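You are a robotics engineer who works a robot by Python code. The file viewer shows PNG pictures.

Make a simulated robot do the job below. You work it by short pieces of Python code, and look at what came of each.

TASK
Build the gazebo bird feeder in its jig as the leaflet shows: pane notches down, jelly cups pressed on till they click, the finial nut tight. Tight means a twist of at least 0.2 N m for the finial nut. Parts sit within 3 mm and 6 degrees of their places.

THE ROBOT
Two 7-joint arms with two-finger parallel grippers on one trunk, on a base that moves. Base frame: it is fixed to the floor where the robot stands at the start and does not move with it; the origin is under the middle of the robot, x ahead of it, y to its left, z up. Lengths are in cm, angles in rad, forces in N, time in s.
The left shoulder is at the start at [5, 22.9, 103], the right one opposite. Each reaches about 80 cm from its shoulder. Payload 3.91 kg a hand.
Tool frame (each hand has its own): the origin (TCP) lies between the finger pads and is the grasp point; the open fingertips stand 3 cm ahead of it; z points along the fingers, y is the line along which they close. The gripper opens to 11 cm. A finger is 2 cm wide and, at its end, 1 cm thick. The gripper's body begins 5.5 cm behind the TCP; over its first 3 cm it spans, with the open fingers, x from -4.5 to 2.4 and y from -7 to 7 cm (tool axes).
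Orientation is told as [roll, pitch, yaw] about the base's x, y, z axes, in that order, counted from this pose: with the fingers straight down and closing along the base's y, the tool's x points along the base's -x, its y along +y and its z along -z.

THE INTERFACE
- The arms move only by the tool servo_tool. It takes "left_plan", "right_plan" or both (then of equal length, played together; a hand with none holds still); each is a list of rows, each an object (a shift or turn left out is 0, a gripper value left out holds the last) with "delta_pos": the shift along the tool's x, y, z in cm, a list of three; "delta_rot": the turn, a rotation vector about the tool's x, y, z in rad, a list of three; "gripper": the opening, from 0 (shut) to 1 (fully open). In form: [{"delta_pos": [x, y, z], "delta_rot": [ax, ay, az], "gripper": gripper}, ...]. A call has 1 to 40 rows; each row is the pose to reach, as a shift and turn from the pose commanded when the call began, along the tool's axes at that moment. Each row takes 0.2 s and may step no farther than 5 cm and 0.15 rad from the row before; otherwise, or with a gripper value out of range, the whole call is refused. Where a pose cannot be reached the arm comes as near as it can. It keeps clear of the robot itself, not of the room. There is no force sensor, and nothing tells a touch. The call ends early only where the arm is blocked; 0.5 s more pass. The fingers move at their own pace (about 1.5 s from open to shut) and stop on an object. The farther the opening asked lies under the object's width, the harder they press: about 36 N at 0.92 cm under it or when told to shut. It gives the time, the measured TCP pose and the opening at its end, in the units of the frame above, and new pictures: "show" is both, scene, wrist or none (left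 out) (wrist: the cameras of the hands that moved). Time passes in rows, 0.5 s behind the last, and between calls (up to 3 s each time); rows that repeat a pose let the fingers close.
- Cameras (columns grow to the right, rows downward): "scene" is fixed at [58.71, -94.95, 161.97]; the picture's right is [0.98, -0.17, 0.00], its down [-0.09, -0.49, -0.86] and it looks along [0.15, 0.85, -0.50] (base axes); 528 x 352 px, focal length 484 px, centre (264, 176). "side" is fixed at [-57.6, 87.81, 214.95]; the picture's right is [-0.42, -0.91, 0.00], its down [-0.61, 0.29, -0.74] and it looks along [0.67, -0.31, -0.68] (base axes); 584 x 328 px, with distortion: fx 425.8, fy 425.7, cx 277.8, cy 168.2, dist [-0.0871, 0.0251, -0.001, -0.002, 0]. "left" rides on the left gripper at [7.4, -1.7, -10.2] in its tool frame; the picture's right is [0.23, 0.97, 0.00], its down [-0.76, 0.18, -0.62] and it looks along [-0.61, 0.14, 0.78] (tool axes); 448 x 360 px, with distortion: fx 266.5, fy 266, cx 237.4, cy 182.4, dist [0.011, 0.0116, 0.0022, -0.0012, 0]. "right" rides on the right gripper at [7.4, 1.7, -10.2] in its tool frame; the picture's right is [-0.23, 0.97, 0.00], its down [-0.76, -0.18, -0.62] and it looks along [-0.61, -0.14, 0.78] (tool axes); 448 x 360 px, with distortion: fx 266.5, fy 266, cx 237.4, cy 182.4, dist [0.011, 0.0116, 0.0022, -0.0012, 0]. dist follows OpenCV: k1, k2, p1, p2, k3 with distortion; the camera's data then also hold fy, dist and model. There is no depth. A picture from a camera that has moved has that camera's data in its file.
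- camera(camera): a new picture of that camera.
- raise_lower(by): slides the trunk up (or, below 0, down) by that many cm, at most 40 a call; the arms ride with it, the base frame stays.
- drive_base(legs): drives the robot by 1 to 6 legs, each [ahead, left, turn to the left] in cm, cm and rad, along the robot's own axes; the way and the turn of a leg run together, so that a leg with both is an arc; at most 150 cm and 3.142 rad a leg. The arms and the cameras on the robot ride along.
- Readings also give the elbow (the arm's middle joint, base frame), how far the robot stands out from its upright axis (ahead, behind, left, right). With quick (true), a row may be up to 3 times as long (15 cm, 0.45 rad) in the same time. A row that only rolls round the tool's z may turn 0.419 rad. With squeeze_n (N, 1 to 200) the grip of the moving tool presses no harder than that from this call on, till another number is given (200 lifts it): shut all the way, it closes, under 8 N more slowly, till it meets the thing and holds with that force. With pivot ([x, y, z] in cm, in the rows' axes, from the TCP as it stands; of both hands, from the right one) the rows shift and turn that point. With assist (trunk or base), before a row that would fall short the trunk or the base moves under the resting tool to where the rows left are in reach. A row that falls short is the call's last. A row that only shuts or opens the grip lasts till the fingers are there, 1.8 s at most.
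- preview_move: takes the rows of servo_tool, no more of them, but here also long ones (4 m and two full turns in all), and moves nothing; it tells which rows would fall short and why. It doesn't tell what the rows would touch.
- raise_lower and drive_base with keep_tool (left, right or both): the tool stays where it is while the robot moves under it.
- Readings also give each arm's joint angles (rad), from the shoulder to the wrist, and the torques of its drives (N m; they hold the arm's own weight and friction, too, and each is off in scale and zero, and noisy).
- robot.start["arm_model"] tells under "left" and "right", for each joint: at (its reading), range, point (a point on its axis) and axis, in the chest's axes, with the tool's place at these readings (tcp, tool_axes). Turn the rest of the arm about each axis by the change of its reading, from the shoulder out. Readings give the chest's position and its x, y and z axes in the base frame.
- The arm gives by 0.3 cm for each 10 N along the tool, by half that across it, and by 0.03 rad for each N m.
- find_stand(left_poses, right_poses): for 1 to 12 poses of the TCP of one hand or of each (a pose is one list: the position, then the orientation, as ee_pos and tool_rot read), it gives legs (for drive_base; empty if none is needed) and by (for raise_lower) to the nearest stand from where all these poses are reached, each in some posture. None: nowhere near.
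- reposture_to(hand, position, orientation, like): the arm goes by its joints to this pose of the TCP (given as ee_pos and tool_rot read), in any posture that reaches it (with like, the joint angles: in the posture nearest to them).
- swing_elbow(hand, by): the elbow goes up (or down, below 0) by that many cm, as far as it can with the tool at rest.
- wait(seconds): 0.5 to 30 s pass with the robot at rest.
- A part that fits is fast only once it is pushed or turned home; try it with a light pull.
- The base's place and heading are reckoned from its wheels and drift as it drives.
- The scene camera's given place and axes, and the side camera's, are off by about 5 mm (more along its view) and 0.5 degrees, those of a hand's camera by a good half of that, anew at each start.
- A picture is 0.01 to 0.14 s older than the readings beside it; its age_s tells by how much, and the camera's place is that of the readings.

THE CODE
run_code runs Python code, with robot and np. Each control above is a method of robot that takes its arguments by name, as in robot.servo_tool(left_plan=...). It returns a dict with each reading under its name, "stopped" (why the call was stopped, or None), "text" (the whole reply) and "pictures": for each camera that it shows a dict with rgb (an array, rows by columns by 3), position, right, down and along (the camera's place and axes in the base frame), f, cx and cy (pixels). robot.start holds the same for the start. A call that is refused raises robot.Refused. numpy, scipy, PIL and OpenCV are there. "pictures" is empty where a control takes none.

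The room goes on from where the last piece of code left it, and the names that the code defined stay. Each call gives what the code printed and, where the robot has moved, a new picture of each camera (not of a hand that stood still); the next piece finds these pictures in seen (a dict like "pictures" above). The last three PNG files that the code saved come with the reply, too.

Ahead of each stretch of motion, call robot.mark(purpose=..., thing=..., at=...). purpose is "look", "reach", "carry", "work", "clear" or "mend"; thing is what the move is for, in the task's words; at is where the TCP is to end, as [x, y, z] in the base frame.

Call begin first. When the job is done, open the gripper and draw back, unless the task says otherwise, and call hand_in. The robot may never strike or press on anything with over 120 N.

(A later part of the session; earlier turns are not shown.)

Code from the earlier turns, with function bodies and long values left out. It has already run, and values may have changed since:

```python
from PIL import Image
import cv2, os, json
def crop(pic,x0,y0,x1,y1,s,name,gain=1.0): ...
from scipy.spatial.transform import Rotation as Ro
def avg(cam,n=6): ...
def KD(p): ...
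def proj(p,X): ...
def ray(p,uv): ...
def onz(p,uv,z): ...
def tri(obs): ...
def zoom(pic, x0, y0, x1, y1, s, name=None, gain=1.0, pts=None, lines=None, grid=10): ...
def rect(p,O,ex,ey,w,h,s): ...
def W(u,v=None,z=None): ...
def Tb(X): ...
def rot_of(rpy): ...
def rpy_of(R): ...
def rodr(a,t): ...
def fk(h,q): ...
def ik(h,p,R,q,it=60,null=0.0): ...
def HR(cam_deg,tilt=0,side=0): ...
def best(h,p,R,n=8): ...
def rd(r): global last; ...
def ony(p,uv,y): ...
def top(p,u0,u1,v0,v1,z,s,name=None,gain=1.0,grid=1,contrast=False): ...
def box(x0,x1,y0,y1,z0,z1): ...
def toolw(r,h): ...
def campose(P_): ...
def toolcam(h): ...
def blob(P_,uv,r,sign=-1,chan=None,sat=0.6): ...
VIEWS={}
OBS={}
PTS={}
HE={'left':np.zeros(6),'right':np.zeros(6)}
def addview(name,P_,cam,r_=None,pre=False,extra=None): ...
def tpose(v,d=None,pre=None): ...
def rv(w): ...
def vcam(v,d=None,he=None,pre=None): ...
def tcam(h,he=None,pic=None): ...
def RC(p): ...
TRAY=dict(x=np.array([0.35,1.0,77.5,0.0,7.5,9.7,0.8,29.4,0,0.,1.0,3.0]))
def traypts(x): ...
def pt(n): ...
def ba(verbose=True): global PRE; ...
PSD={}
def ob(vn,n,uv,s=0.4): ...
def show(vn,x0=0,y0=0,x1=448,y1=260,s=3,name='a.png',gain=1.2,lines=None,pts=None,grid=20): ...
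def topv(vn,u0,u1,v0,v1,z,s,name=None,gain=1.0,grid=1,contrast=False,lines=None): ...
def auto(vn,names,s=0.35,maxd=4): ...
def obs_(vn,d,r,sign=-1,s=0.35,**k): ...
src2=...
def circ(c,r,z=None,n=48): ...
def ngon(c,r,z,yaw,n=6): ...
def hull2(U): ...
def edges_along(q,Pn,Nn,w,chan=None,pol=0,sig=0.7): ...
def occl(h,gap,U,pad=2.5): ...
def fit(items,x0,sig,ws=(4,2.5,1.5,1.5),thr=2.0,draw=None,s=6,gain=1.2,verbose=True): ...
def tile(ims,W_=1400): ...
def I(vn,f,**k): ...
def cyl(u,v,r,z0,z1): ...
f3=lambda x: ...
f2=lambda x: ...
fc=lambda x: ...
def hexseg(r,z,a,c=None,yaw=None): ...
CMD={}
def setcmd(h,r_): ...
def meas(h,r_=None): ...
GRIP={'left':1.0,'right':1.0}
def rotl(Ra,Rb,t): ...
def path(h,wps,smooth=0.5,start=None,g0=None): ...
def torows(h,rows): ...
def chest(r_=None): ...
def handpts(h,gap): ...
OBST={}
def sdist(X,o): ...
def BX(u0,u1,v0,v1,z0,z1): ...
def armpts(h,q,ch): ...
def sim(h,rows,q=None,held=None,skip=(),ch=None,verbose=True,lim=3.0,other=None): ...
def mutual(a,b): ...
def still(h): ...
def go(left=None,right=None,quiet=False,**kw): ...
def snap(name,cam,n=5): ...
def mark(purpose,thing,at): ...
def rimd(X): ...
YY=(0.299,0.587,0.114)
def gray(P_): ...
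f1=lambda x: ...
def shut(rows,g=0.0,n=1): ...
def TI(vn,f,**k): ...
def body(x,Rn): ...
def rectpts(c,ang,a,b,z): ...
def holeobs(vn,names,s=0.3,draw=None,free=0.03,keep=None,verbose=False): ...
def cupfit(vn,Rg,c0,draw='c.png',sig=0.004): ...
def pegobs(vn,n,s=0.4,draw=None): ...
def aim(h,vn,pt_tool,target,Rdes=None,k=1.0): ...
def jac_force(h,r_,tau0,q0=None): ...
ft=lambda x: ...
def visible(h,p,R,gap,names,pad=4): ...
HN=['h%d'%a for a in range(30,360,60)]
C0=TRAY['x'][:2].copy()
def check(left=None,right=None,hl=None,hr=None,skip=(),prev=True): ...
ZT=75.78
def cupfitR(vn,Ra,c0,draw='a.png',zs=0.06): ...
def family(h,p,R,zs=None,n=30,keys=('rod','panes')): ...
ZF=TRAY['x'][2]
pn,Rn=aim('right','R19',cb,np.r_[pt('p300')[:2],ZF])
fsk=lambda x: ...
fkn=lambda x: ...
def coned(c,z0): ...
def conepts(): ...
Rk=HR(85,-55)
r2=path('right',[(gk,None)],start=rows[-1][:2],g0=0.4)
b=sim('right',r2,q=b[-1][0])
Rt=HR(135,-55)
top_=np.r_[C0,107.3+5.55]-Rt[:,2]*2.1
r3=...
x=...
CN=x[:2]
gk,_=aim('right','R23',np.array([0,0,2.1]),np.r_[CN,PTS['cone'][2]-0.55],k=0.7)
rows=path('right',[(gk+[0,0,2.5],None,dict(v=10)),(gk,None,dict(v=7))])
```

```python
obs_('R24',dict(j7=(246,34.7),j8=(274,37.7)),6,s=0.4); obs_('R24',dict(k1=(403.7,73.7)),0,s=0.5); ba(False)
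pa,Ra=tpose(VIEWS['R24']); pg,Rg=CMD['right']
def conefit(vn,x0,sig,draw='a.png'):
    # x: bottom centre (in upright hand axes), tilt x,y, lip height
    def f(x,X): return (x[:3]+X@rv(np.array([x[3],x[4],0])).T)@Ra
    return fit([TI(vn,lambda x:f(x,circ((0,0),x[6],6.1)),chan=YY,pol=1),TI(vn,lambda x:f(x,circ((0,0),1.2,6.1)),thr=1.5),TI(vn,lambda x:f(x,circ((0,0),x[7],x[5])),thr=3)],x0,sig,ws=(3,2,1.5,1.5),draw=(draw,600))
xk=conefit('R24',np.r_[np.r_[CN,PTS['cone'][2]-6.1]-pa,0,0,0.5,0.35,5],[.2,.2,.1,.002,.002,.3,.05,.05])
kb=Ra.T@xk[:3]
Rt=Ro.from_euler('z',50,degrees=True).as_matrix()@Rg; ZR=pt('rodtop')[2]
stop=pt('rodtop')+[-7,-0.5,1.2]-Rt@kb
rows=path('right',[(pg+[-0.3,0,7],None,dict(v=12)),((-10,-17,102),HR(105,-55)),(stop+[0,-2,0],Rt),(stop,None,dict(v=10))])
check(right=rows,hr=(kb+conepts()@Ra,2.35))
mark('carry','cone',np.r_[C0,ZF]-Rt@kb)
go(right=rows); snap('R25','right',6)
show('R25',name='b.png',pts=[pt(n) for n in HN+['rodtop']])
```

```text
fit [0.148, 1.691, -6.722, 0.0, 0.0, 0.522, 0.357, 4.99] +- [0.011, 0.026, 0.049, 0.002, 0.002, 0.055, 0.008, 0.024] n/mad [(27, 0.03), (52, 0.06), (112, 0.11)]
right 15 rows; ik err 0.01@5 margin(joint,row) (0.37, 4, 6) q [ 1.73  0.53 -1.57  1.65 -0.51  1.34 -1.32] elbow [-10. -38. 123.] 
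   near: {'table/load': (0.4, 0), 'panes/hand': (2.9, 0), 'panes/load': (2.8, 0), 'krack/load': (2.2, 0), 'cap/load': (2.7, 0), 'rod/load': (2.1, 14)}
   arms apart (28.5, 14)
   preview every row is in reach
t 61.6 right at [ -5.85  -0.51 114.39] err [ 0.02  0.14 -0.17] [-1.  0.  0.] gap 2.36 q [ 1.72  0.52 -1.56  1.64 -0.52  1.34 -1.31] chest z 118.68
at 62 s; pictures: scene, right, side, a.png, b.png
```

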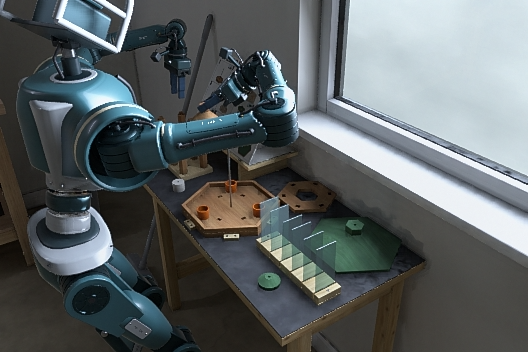

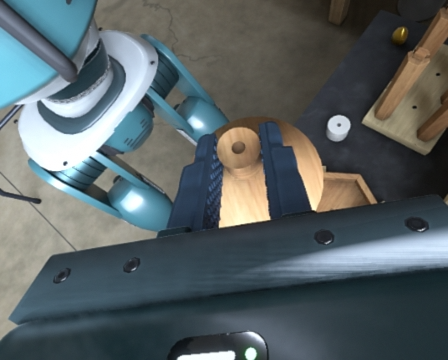

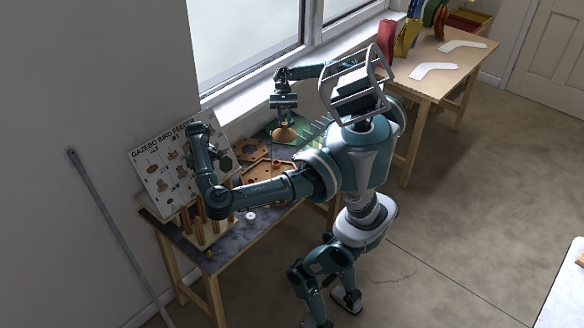

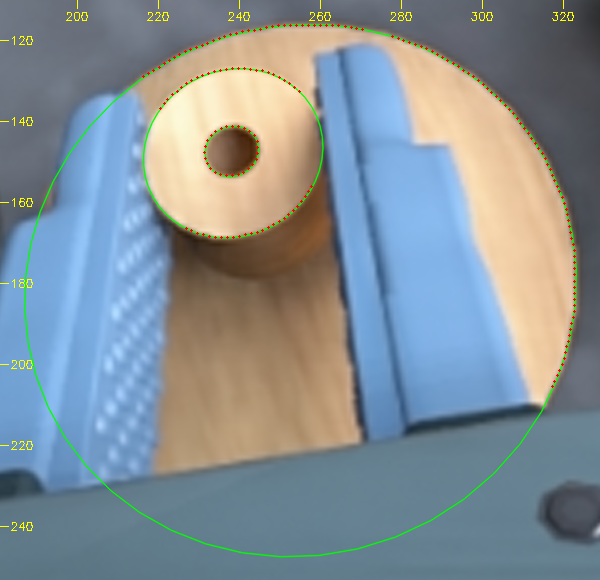

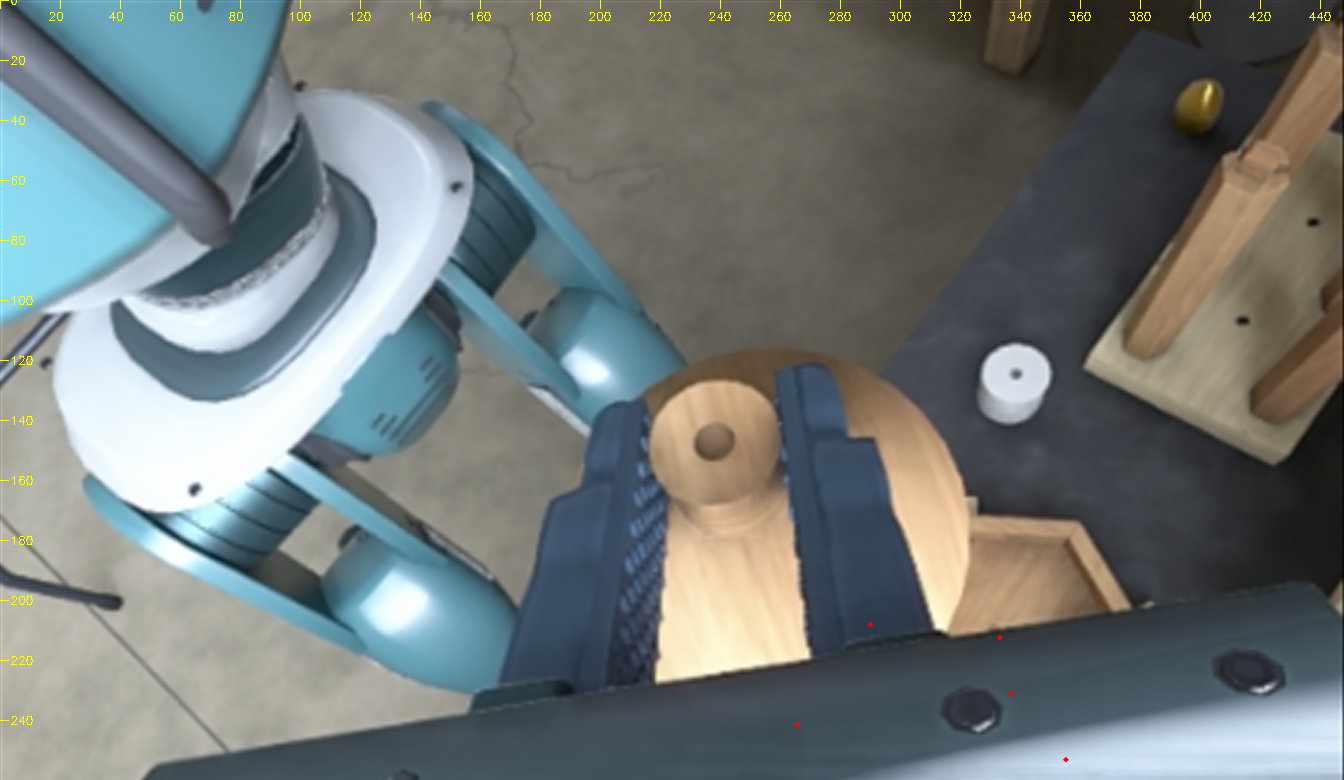

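```python
obs_('R25',dict(r1=(414.2,106.8),r2=(437.7,74),cupola=(338.6,124.6)),3.6,s=0.25); ba()
xk2=conefit('R25',xk,[.2,.2,.02,.02,.02,.005,.02,.005]); kb=Ra.T@xk2[:3]
p,R=tpose(VIEWS['R25']); axis=R@Ra.T@rv(np.array([xk2[3],xk2[4],0]))@[0,0,1]; print(p-CMD['right'][0],axis*1e3,Ro.from_matrix(R@CMD['right'][1].T).as_rotvec()*1e3)
show('R2',340,52,380,86,20,'b.png',pts=[pt('rodtop')],grid=10,lines=[circ(pt('rodtop'),0.3)])
Rdes=rv(np.cross(axis,[0,0,1]))@R
RODT=np.r_[TRAY['x'][:2],pt('rodtop')[2]]
pn,Rn=aim('right','R25',kb,RODT+[0,0,0.5],Rdes)
go(right=path('right',[(pn+[-0.5,0,0.5],Rn,dict(v=8)),(pn,None,dict(v=3))]),squeeze_n=22); snap('R26','right',8)
show('R26',name='c.png',pts=[pt(n) for n in HN+['r1','r2','cupola']])
```

```text
rms 0.45
left [ 0.1  -0.02  0.14  0.99 -1.28 -2.15] +- [0.03 0.03 0.05 1.09 1.26 1.07]
right [ 0.24 -0.09 -0.35 -1.86  2.55 -1.92] +- [0.03 0.03 0.05 1.05 1.17 1.04]
scene [ 0.28 -0.06 -0.29  9.78  6.72  1.28] +- [0.35 0.36 0.49 2.91 2.96 2.14]
side [ 0.26 -0.16 -0.89  3.28  0.74  3.6 ] +- [0.7  0.69 0.81 4.07 4.08 3.39]
pre [-0.055, 0.135, -0.001]
tray [-0.118, 1.06, 77.586, -0.007, 7.504, 9.799, 0.676, 29.057, 0.027, -0.013, 0.986, 3.001] 
  +- [0.021, 0.022, 0.042, 0.001, 0.01, 0.025, 0.049, 0.119, 0.042, 0.042, 0.013, 0.037]
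fit [0.161, 1.685, -6.722, -0.002, -0.002, 0.522, 0.367, 4.99] +- [0.008, 0.012, 0.018, 0.001, 0.002, 0.005, 0.007, 0.005] n/mad [(27, 0.04), (50, 0.07), (112, 0.09)]
[ 0.1   0.04 -0.13] [  -0.43   -0.56 1000.  ] [-0.48  0.26 -1.98]
t 63.7 right at [  1.04   0.03 113.73] err [ 0.06  0.22 -0.26] [-1. -0. -2.] gap 2.31 q [ 1.69  0.38 -1.57  1.29 -0.52  1.51 -1.44] chest z 118.88
at 64 s; pictures: scene, right, side, a.png, b.png, c.png
```

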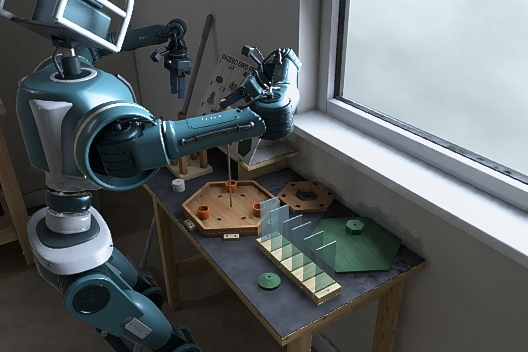

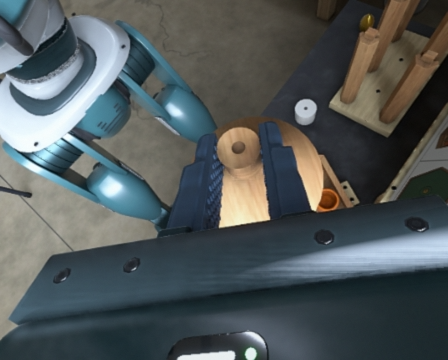

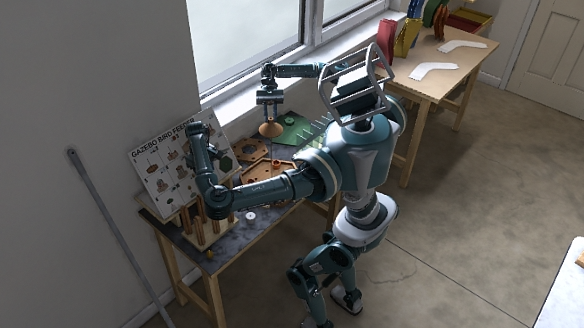

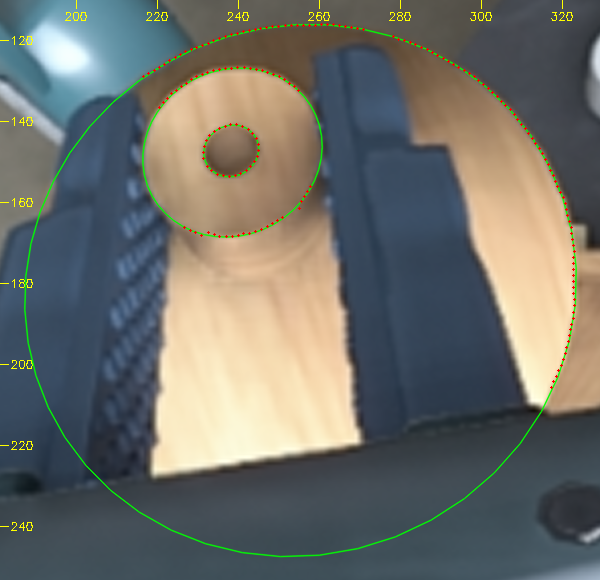

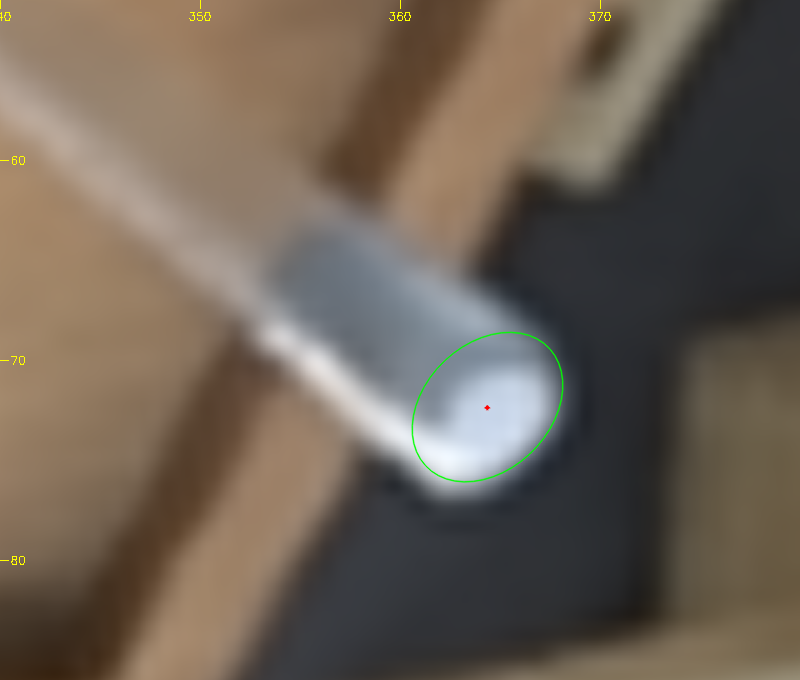

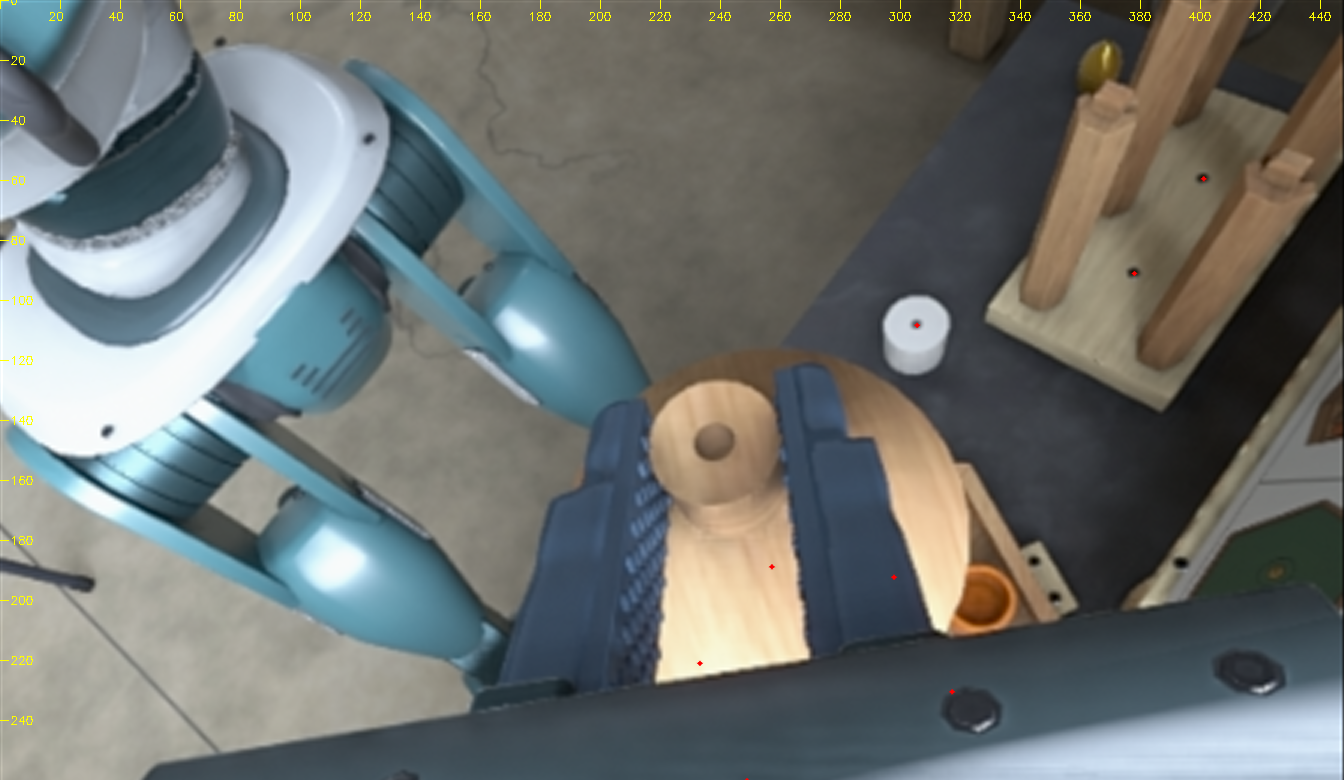

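```python
ob('R2','rodtop',(364.9,72.7),0.4)
def spots(vn,names,s=0.25,r=None,maxd=4):
    q=vcam(vn)
    for n in names:
        X=pt(n); uv=proj(q,X)[0]; k=q['f']/((X-q['position'])@q['along']); ob_=np.linalg.norm(X-q['position'])*k/q['f']
        b=blob(q,uv,r or 0.42*k*ob_+1.3)
        if b is not None and np.linalg.norm(b-uv)<maxd: ob(vn,n,b,s)
        else: print('miss',n,uv,b)
spots('R26',['r1','r2','cupola','j1','j2','sh1']); ba(False)
RODT=np.r_[TRAY['x'][:2],pt('rodtop')[2]]
p,R=tpose(VIEWS['R26']); print(p-CMD['right'][0],p+R@kb-RODT,RODT,TRAY['x'][8:10]); tau0=last['right_joint torques']
pn,Rn=aim('right','R26',kb,RODT)
go(right=path('right',[(pn+[0,0,0.15],None,dict(v=0.8)),(pn-[0,0,0.45],None,dict(v=1.2))],smooth=0.3)); snap('R27','right',6)
spots('R27',['r1','r2','cupola','j1','j2','sh1']); ba(False)
xk3=conefit('R27',xk2,[.2,.2,.02,.02,.02,.005,.02,.005])
p,R=tpose(VIEWS['R27']); print(p-CMD['right'][0],p+R@Ra.T@xk3[:3]-RODT,jac_force('right',last,tau0))
```

```text
[ 0.16  0.14 -0.24] [0.06 0.11 0.33] [ -0.12   1.06 106.7 ] [ 0.03 -0.  ]
t 65.0 right at [  1.08  -0.3  113.16] err [ 0.16 -0.01 -0.05] [-0. -1. -2.] gap 2.31 q [ 1.68  0.38 -1.57  1.3  -0.53  1.5  -1.45] chest z 118.88
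fit [0.162, 1.68, -6.721, -0.002, -0.002, 0.522, 0.368, 4.99] +- [0.008, 0.012, 0.018, 0.002, 0.002, 0.005, 0.007, 0.005] n/mad [(28, 0.04), (50, 0.07), (112, 0.1)]
[ 0.22  0.07 -0.1 ] [ 0.07 -0.07 -0.31] [-0.27 -0.63 -0.94]
at 65 s; pictures: scene, right, side, a.png
```

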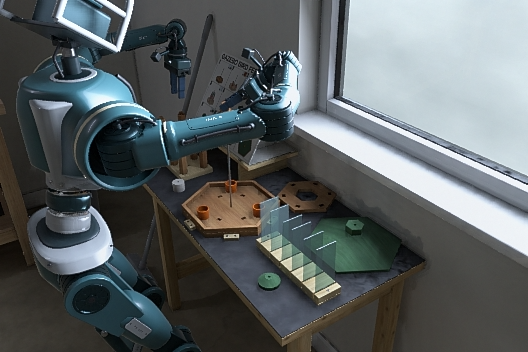

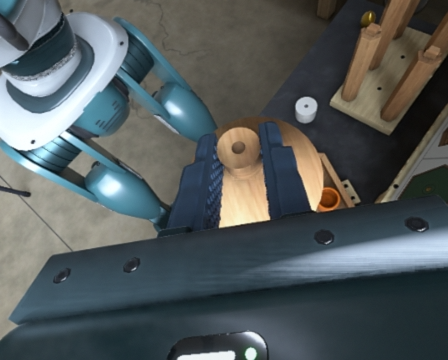

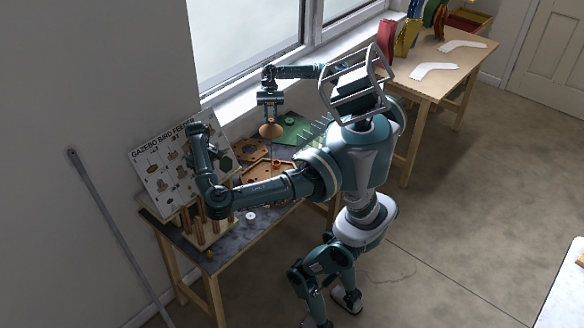

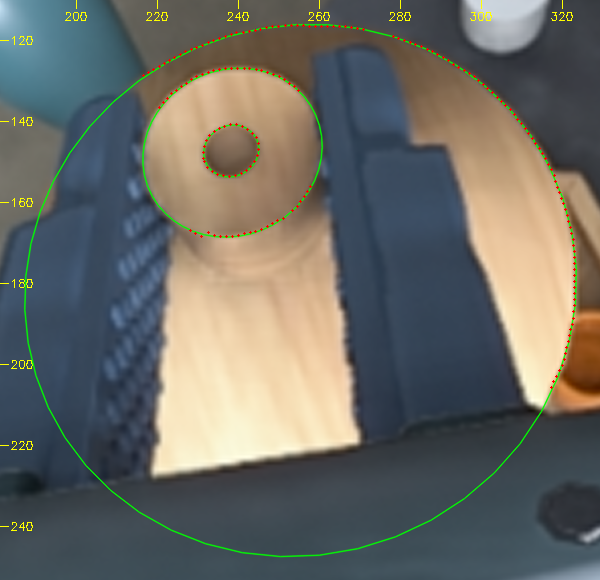

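```python
pn=pn+[-0.05,0.05,0]
go(right=path('right',[(pn-[0,0,1.3],None,dict(v=2))],smooth=0.2)); snap('R28','right',5)
spots('R28',['r1','r2','cupola','j1','j2','sh1']); ba(False)
xk3=conefit('R28',xk2,[.2,.2,.1,.02,.02,.005,.02,.005],draw='t.png'); os.remove('t.png')
p,R=tpose(VIEWS['R28']); e=p+R@Ra.T@xk3[:3]-RODT; F=jac_force('right',last,tau0); print(p-CMD['right'][0],e,F)
rows=path('right',[(np.r_[pn[:2],pn[2]-RODT[2]+ZF+1.0],None,dict(v=9))])
check(right=rows,hr=(kb+conepts()@Ra,2.35))
if e[2]<-0.95 and F[2]>-5:
    go(right=rows); snap('R29','right',5); show('R29',name='a.png',pts=[pt(n) for n in HN+['r1','r2','cupola','j1','j2']]); print(jac_force('right',last,tau0))
```

```text
t 65.8 right at [  0.99  -0.05 112.34] err [ 0.12  0.19 -0.02] [-1. -0. -2.] gap 2.31 q [ 1.66  0.38 -1.58  1.3  -0.55  1.49 -1.46] chest z 118.88
fit [0.16, 1.675, -6.715, -0.003, -0.002, 0.522, 0.368, 4.99] +- [0.011, 0.021, 0.041, 0.002, 0.002, 0.005, 0.007, 0.005] n/mad [(28, 0.03), (50, 0.07), (112, 0.12)]
[ 0.15  0.17 -0.11] [-0.05  0.07 -1.16] [-0.57 -1.41 -0.89]
right 18 rows; ik err 0.00@17 margin(joint,row) (0.56, 6, 3) q [ 1.22  0.25 -1.73  1.01 -0.74  1.34 -1.88] elbow [ -9. -30. 108.] 
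   near: {'rod/hand': (0.6, 17), 'rod/load': (0.6, 2), 'cupB/load': (2.7, 15), 'tray/load': (1.5, 17), 'cupC/load': (2.9, 15)}
   arms apart (27.7, 0)
   preview every row is in reach
t 69.7 right at [ 0.98 -0.2  85.42] err [ 0.11  0.04 -0.15] [-1. -0. -2.] gap 2.31 q [ 1.21  0.25 -1.72  1.   -0.74  1.34 -1.88] chest z 118.91
[-5.85 -0.06  1.54]
at 70 s; pictures: scene, right, side, a.png
```

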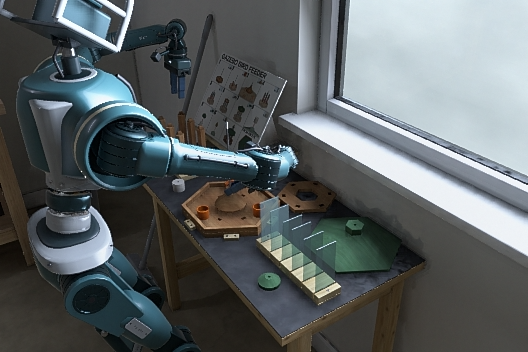

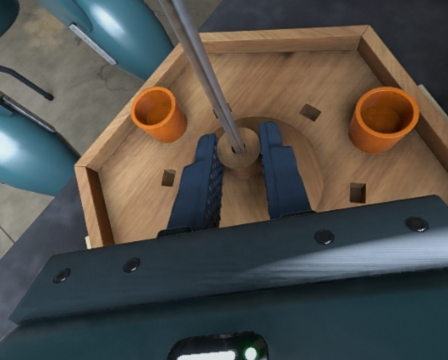

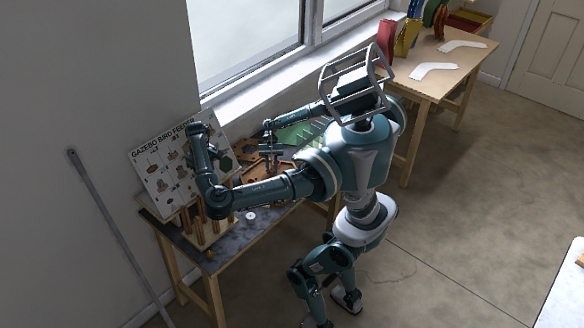

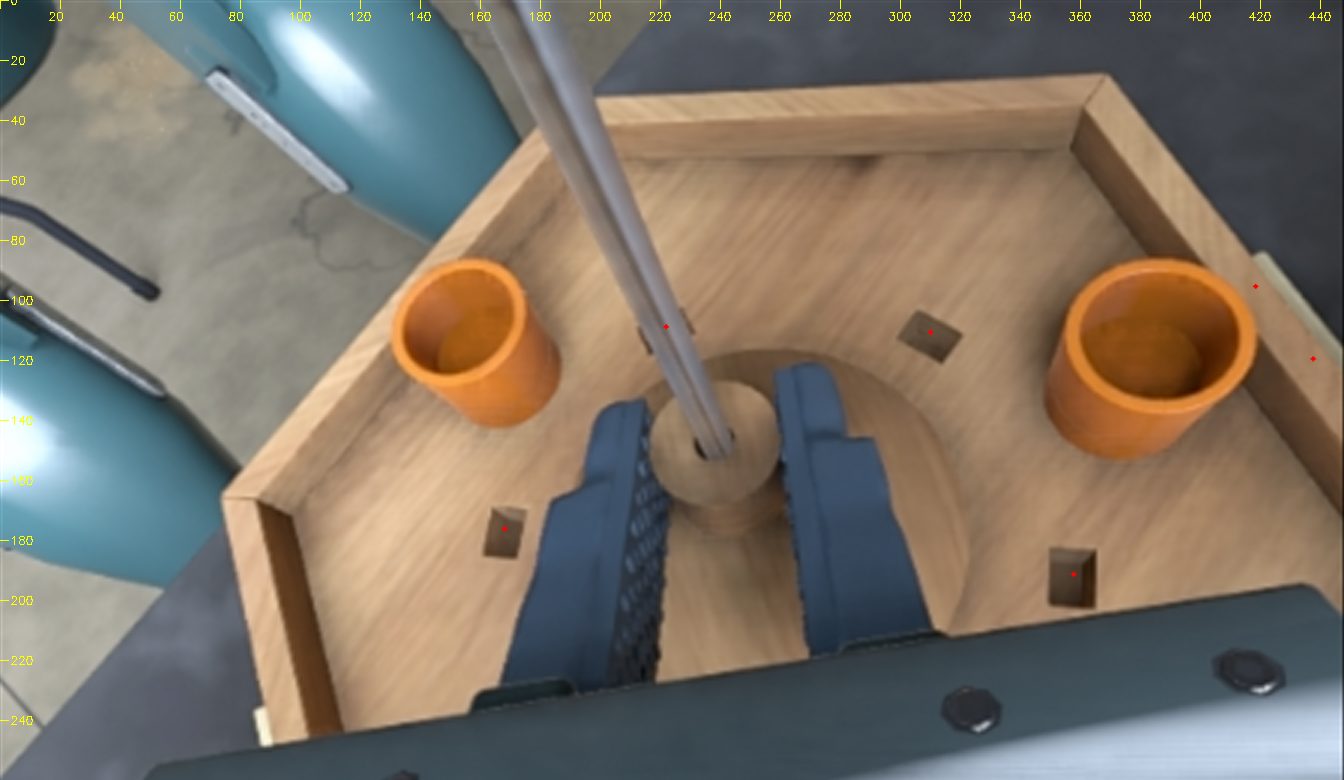

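```python
holeobs('R29',['h30','h90','h210'],0.25); ba(False); ZF=TRAY['x'][2]; tau0=last['right_joint torques']
p,R=tpose(VIEWS['R29']); e=p+R@kb-np.r_[TRAY['x'][:2],ZF]; print(e)
for n in ('p60','p180'):
    x=fit([I('R29',lambda x:circ(x,1.9,x[2]),thr=2),I('R29',lambda x:circ(x,x[3],x[2]),chan=YY,pol=1,thr=1)],[*pt(n)[:2],ZF+3,1.57],[.02,.02,.5,.05],ws=(2.5,1.5,1.5)); print(n,'top above floor',x[2]-ZF)
pn=CMD['right'][0]-[0,0,e[2]+0.15]
go(right=path('right',[(pn,None,dict(v=3))],smooth=0.3)); print(jac_force('right',last,tau0))
mark('clear','cone',(0,-22,103))
go(right=[(pn,CMD['right'][1],4.2/11)]); snap('R30','right',5); holeobs('R30',['h30','h90','h210'],0.25); ba(False)
x=fit([I('R30',lambda x:circ(x,1.2,x[2]+6.1),thr=1.5),I('R30',lambda x:circ(x,4.99,x[2]+0.52),thr=1.5)],[*TRAY['x'][:2],ZF],[.03,.03,.5],ws=(2.5,1.5,1.5),draw=('a.png',500)); print('cone above floor',x[2]-ZF)
OBST['cone']=('cyl',*C0,1.2,77,ZF+6.1); OBST['cone2']=coned(C0,ZF)
for h in HE: print(h,onz(tcam(h),[(28,201),(435,262)] if h=='left' else [(55,252),(436,195)],-5.5))
```

```text
[-0.1   0.03  1.17]
fit [4.853, 9.51, 80.562, 1.587] +- [0.005, 0.016, 0.025, 0.005] n/mad [(120, 0.09), (101, 0.08)]
p60 top above floor 2.989640941550917
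fit [-9.91, 1.118, 80.562, 1.581] +- [0.019, 0.008, 0.023, 0.008] n/mad [(90, 0.15), (76, 0.07)]
p180 top above floor 2.990457633604308
t 70.8 right at [ 1.05 -0.14 84.33] err [0.18 0.11 0.09] [-1. -0. -2.] gap 2.31 q [ 1.19  0.23 -1.72  0.95 -0.75  1.35 -1.91] chest z 118.92
[ 1.58 -0.57 -3.48]
t 71.4 right at [ 0.86 -0.17 84.27] err [-0.01  0.07  0.03] [ 1.  1. -4.] gap 4.23 q [ 1.19  0.23 -1.72  0.95 -0.75  1.35 -1.91] chest z 118.91
fit [-0.132, 1.063, 77.578] +- [0.016, 0.011, 0.034] n/mad [(88, 0.09), (49, 0.08)]
cone above floor 0.005838937723069648
left [[ 2.32 -5.43 -5.5 ]
 [ 2.44  5.24 -5.5 ]]
right [[ 2.38 -5.21 -5.5 ]
 [ 2.24  5.45 -5.5 ]]
at 71 s; pictures: scene, right, side, a.png
```

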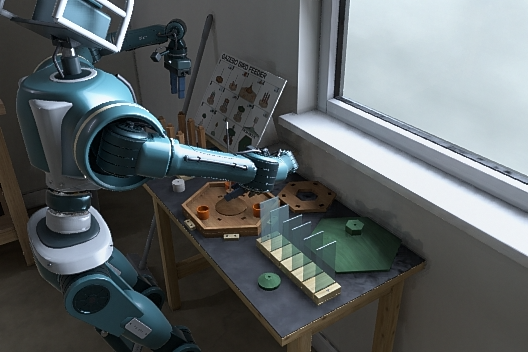

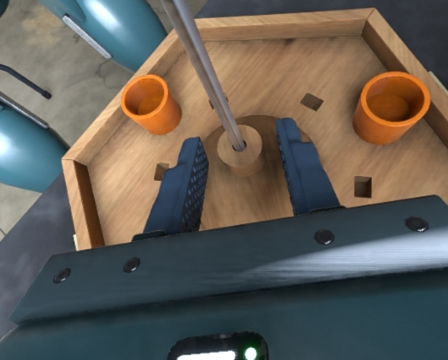

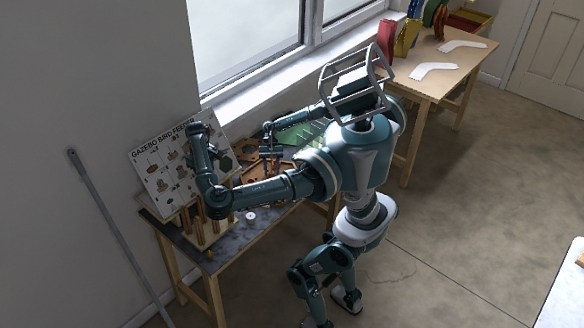

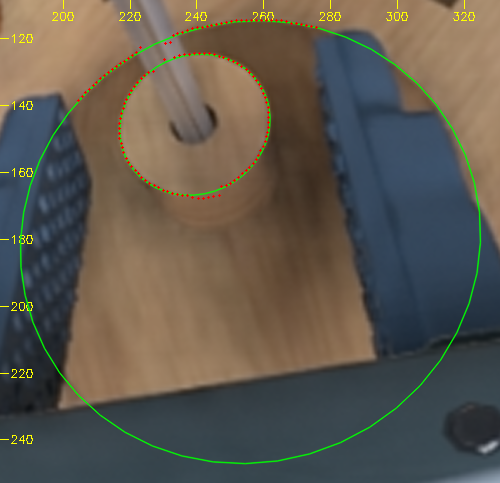

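```python
del OBS['R30']['h210']; ba(False); YAW=TRAY['x'][3]
def postpts(Rr=1.5,Lh=15.2,ten=True,a=1.3,b=0.9,th=1.0):
    # post frame: z up from the lower shoulder, +y toward the feeder's centre (grooved side)
    X=[ngon((0,0),Rr,0,0),ngon((0,0),Rr,Lh,0)]
    if ten: X.append(rectpts((0,0),0,a,b,Lh+th))
    return np.vstack(X)
def placed(X,c,yaw,tx=0,ty=0): return np.array(c)+X@(rv(np.array([tx,ty,0.]))@rv(np.array([0,0,yaw]))).T
its=[]
for vn in ('R17','R16','R25','R26','R27','L3','L16','L2'):
    for k,(iu,iv) in enumerate(((0,1),(2,3))):
        if k==1 and vn in('L3','R25'): continue
        its.append(I(vn,lambda x,iu=iu,iv=iv:placed(postpts(x[4],x[6],False),(x[iu],x[iv],x[5]),x[7]),thr=3))
xp=fit(its,[-2.9,29.6,5.1,29.6,1.5,77.7,15.1,YAW],[.3]*4+[.1,.3,.4,.02],ws=(3,2,1.5,1.5),draw=('a.png',440))
print(PTS['r1'],PTS['r2'])
Image.fromarray(tile([show('R26',350,20,386,52,18,None,pts=[],grid=10),show('R26',408,44,444,76,18,None,pts=[],grid=10),show('L16',145,0,205,52,11,None,pts=[],grid=10),show('L16',235,20,295,75,11,None,pts=[],grid=10)])).save('b.png')
```

```text
Python died in this piece (out of memory, or a crash in a library). The names are as they were before it; the robot is as its last call left it.
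at 71 s; pictures: none, as the robot has not moved
```

```python
print(list(OBS['R30']),CMD['right'][0],GRIP)
src2=src2.replace("t=np.arange(0.75,d[-1],1.5)","t=np.arange(0.75,min(d[-1],4000),1.5)"); exec(src2)
OBS['R30'].pop('h210',None); ba(False); YAW=TRAY['x'][3]
def postpts(Rr=1.5,Lh=15.2,ten=True,a=1.3,b=0.9,th=1.0):
    X=[ngon((0,0),Rr,0,0),ngon((0,0),Rr,Lh,0)]
    if ten: X.append(rectpts((0,0),0,a,b,Lh+th))
    return np.vstack(X)
def placed(X,c,yaw,tx=0,ty=0): return np.array(c)+X@(rv(np.array([tx,ty,0.]))@rv(np.array([0,0,yaw]))).T
its=[]
for vn in ('R17','R25','R26','L3','L16','L2'):
    for k,(iu,iv) in enumerate(((0,1),(2,3))):
        if k==1 and vn in('L3','R25'): continue
        its.append(I(vn,lambda x,iu=iu,iv=iv,vn=vn:placed(postpts(x[4],x[6] if vn!='R17' else 6,False),(x[iu],x[iv],x[5]),x[7]),thr=3))
xp=fit(its,[-2.9,29.6,5.1,29.6,1.5,77.7,15.1,YAW],[.3]*4+[.1,.3,.4,.02],ws=(3,2,1.5,1.5),draw=('a.png',440))
print(PTS['r1'],PTS['r2'])
Image.fromarray(tile([show('R26',350,20,386,52,18,None,pts=[],grid=10),show('R26',408,44,444,76,18,None,pts=[],grid=10),show('L16',145,0,205,52,11,None,pts=[],grid=10),show('L16',235,20,295,75,11,None,pts=[],grid=10)])).save('b.png')
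```

```text
['h30', 'h90', 'h210'] [ 0.87 -0.25 84.24] {'left': 0.41818181818181793, 'right': 0.38181818181818183}
fit [-2.924, 29.582, 5.085, 29.527, 1.488, 77.661, 15.112, -0.027] +- [0.005, 0.006, 0.004, 0.009, 0.003, 0.014, 0.023, 0.006] n/mad [(152, 0.11), (143, 0.08), (121, 0.25), (93, 0.2), (101, 0.13), (159, 0.32), (94, 0.32), (90, 0.3), (44, 0.35), (73, 0.23)]
[ 1.1  33.57 77.67] [ 1.16 41.57 77.69]
at 71 s; pictures: a.png, b.png
```

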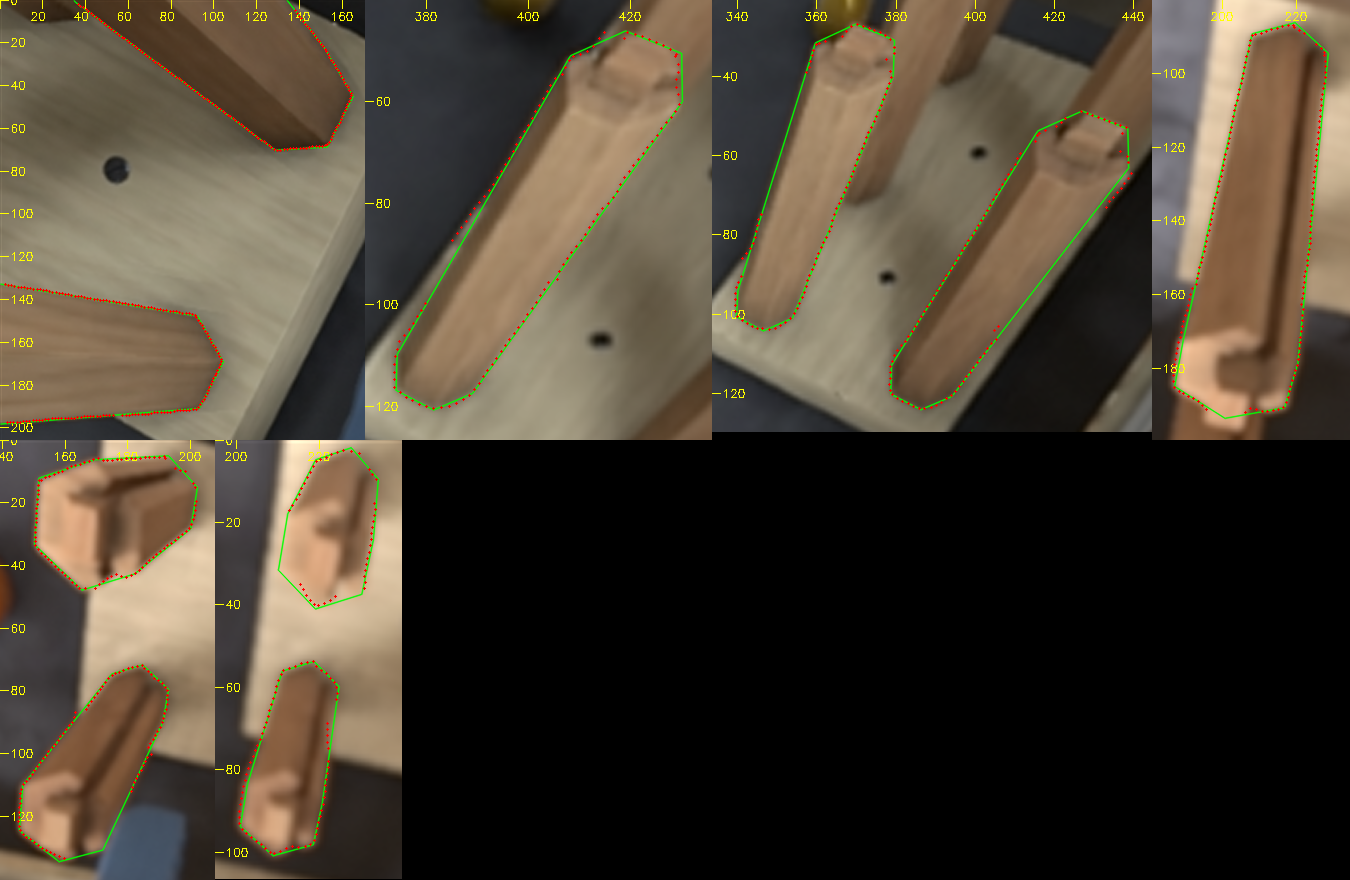

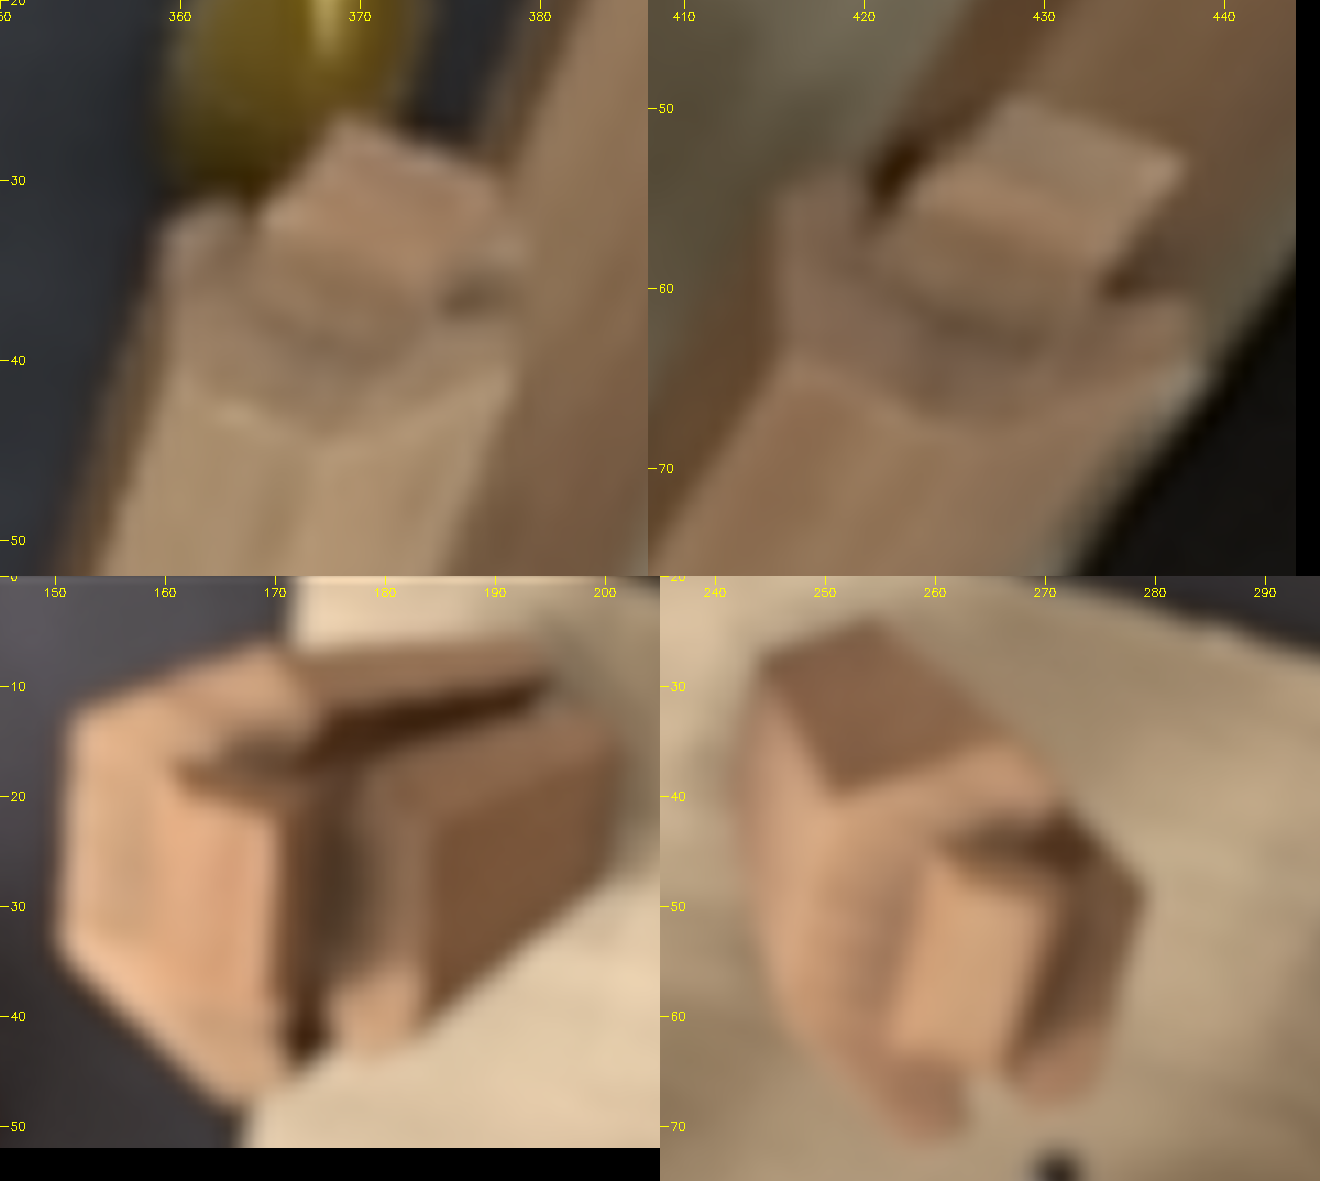

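```python
PL=15.1; ZK=77.66
RACK={}
for k in range(3):
    RACK['pf%d'%(k+1)]=np.array([-2.92+0.056*k,29.58+8*k,ZK]); RACK['pb%d'%(k+1)]=np.array([5.085+0.056*k,29.53+8*k,ZK])
for k,c_ in RACK.items(): OBST[k]=('cyl',c_[0],c_[1],1.45,77,93.75)
OBST['rod']=('cyl',*C0,0.3,77,106.75)
def Rz(deg): return Ro.from_euler('z',deg,degrees=True).as_matrix()
YD=np.degrees(YAW)
def postgrip(name,az,tl):
    R=HR(az+YD,tl); return RACK[name]+[0,0,PL-2.0]-R[:,2]*1.2,R
def postload(name,p,R): return (RACK[name]+np.vstack([ngon((0,0),1.5,z,0) for z in np.linspace(0,PL,12)]+[rectpts((0,0),0,1.3,.9,-1.3)])-p)@R
def over(th,name,p,R,h):
    "hand pose with the post's shoulder h above hole th"
    Q=Rz(th-270); return pt('h%d'%th)+[0,0,h]+Q@(p-RACK[name]),Q@R
gp,Rgp=postgrip('pb1',180,-15)
lrows=path('left',[(gp+[0,0,7],Rgp,dict(gap=4.4))])
pr=CMD['right'][0]; Rr_=CMD['right'][1]
rrows=path('right',[(pr-Rr_[:,2]*6+[0,0,2],None,dict(v=12)),((5,-14,100),HR(125,-35),dict(gap=2.4)),((2,-24,104),HR(70,-10)),((0,-27,104),HR(YD,0))])
a,b=check(left=lrows,right=rrows)
r2=path('left',[(gp,None)],start=lrows[-1][:2],g0=0.4); a=sim('left',r2,q=a[-1][0],skip=('pb1',))
hp,Rh=over(330,'pb1',gp,Rgp,2.0)
r3=path('left',[(gp+[0,0,3],None,dict(v=8)),(gp+[0.5,-6,7],None),((hp[0]+2.5,8,gp[2]+7),HR(215,-15)),(hp+[1,0,4],Rh),(hp,None,dict(v=8)),(hp-[0,0,2],None,dict(v=8))],start=(gp,Rgp),g0=0)
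a=sim('left',r3,q=a[-1][0],held=(postload('pb1',gp,Rgp),2.6),skip=('pb1',)); mutual(a,b[-1:])
```

```text
left 6 rows; ik err 0.01@0 margin(joint,row) (0.23, 6, 3) q [ 1.52  0.89 -1.55  1.48 -1.45  1.77 -2.54] elbow [-16.  45. 118.] 
   near: {'pb1/hand': (2.2, 5)}
right 26 rows; ik err 0.01@24 margin(joint,row) (0.45, 3, 25) q [ 2.12  0.97 -2.12  1.95 -1.32  1.39  0.87] elbow [-21. -48. 128.] 
   near: {'rod/hand': (1.5, 0), 'cone/hand': (0.6, 0), 'cone2/hand': (0.7, 0)}
   arms apart (27.8, 3)
   preview every row is in reach
left 5 rows; ik err 0.00@4 margin(joint,row) (0.37, 6, 3) q [ 1.41  0.87 -1.6   1.44 -1.51  1.63 -2.57] elbow [-15.  44. 115.] 
   near: {'pb2/hand': (2.9, 4)}
left 18 rows; ik err 0.01@1 margin(joint,row) (0.27, 6, 4) q [ 1.4   0.24 -1.59  1.3  -1.49  1.33 -1.05] elbow [ -7.  27. 114.] 
   near: {'table/load': (0.5, 17), 'prack/load': (-0.8, 0), 'shelf/load': (1.5, 8), 'leaflet/load': (2.7, 7), 'cupA/load': (2.8, 8), 'rod/hand': (1.9, 15), 'cupC/load': (1.6, 15), 'tray/load': (0.0, 16), 'cone2/load': (1.2, 16)}
   arms apart (11.7, 13)
at 71 s; pictures: scene, side
```

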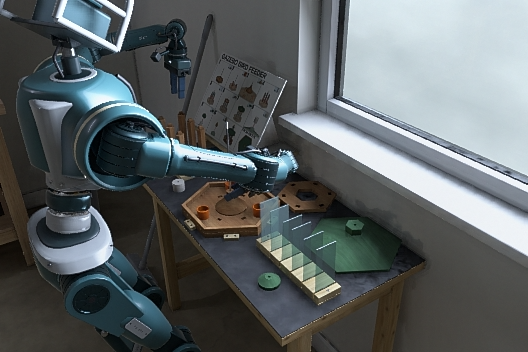

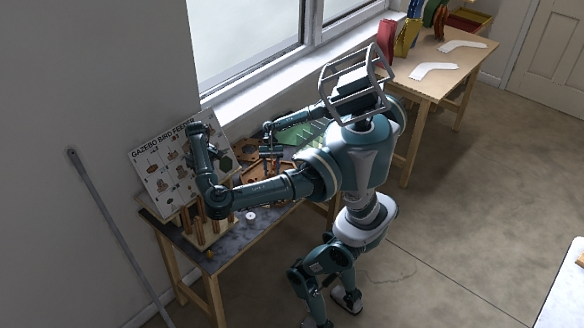

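```python
lrows=path('left',[(gp+[0,0,7],Rgp,dict(gap=4.4)),(gp,None,dict(v=9))])
lrows=[(CMD['left'][0],CMD['left'][1],GRIP['left'])]*(len(rrows)-len(lrows))+lrows
check(left=lrows,right=rrows)
mark('reach','post',gp)
go(left=lrows,right=rrows)
go(left=[(gp,Rgp,0.0)],squeeze_n=25); snap('L31','left',8); snap('R31','right',5); OBST.pop('pb1')
show('L31',name='a.png',pts=[pt(n) for n in ('r1','r2','cupola','j1','j2','sh1')]); show('R31',name='b.png',pts=[pt(n) for n in ('k1','k2','cap','j7','j8','h210','h270')])
```

```text
left 26 rows; ik err 0.01@16 margin(joint,row) (0.18, 6, 3) q [ 1.41  0.87 -1.6   1.44 -1.51  1.63 -2.57] elbow [-15.  44. 115.] 
   near: {'pb1/hand': (0.8, 25), 'pb2/hand': (2.9, 25)}
right 26 rows; ik err 0.01@24 margin(joint,row) (0.45, 3, 25) q [ 2.12  0.97 -2.12  1.95 -1.32  1.39  0.87] elbow [-21. -48. 128.] 
   near: {'rod/hand': (1.5, 0), 'cone/hand': (0.6, 0), 'cone2/hand': (0.7, 0)}
   arms apart (32.6, 0)
   preview every row is in reach
t 77.2 left at [ 5.3  29.55 91.86] err [-0.1   0.03 -0.06] [ 1. -2.  5.] gap 4.35 q [ 1.41  0.87 -1.6   1.44 -1.52  1.62 -2.56] chest z 118.9
t 77.2 right at [ -0.01 -26.83 103.83] err [-0.01  0.17 -0.17] [ 1. -2. -1.] gap 2.42 q [ 2.15  0.95 -2.17  1.95 -1.3   1.36  0.87] chest z 118.9
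t 78.4 left at [ 5.3  29.55 91.87] err [-0.09  0.02 -0.05] [ 1. -4.  5.] gap 2.54 q [ 1.41  0.87 -1.6   1.44 -1.52  1.62 -2.56] chest z 118.9
at 78 s; pictures: scene, right, left, side, a.png, b.png
```

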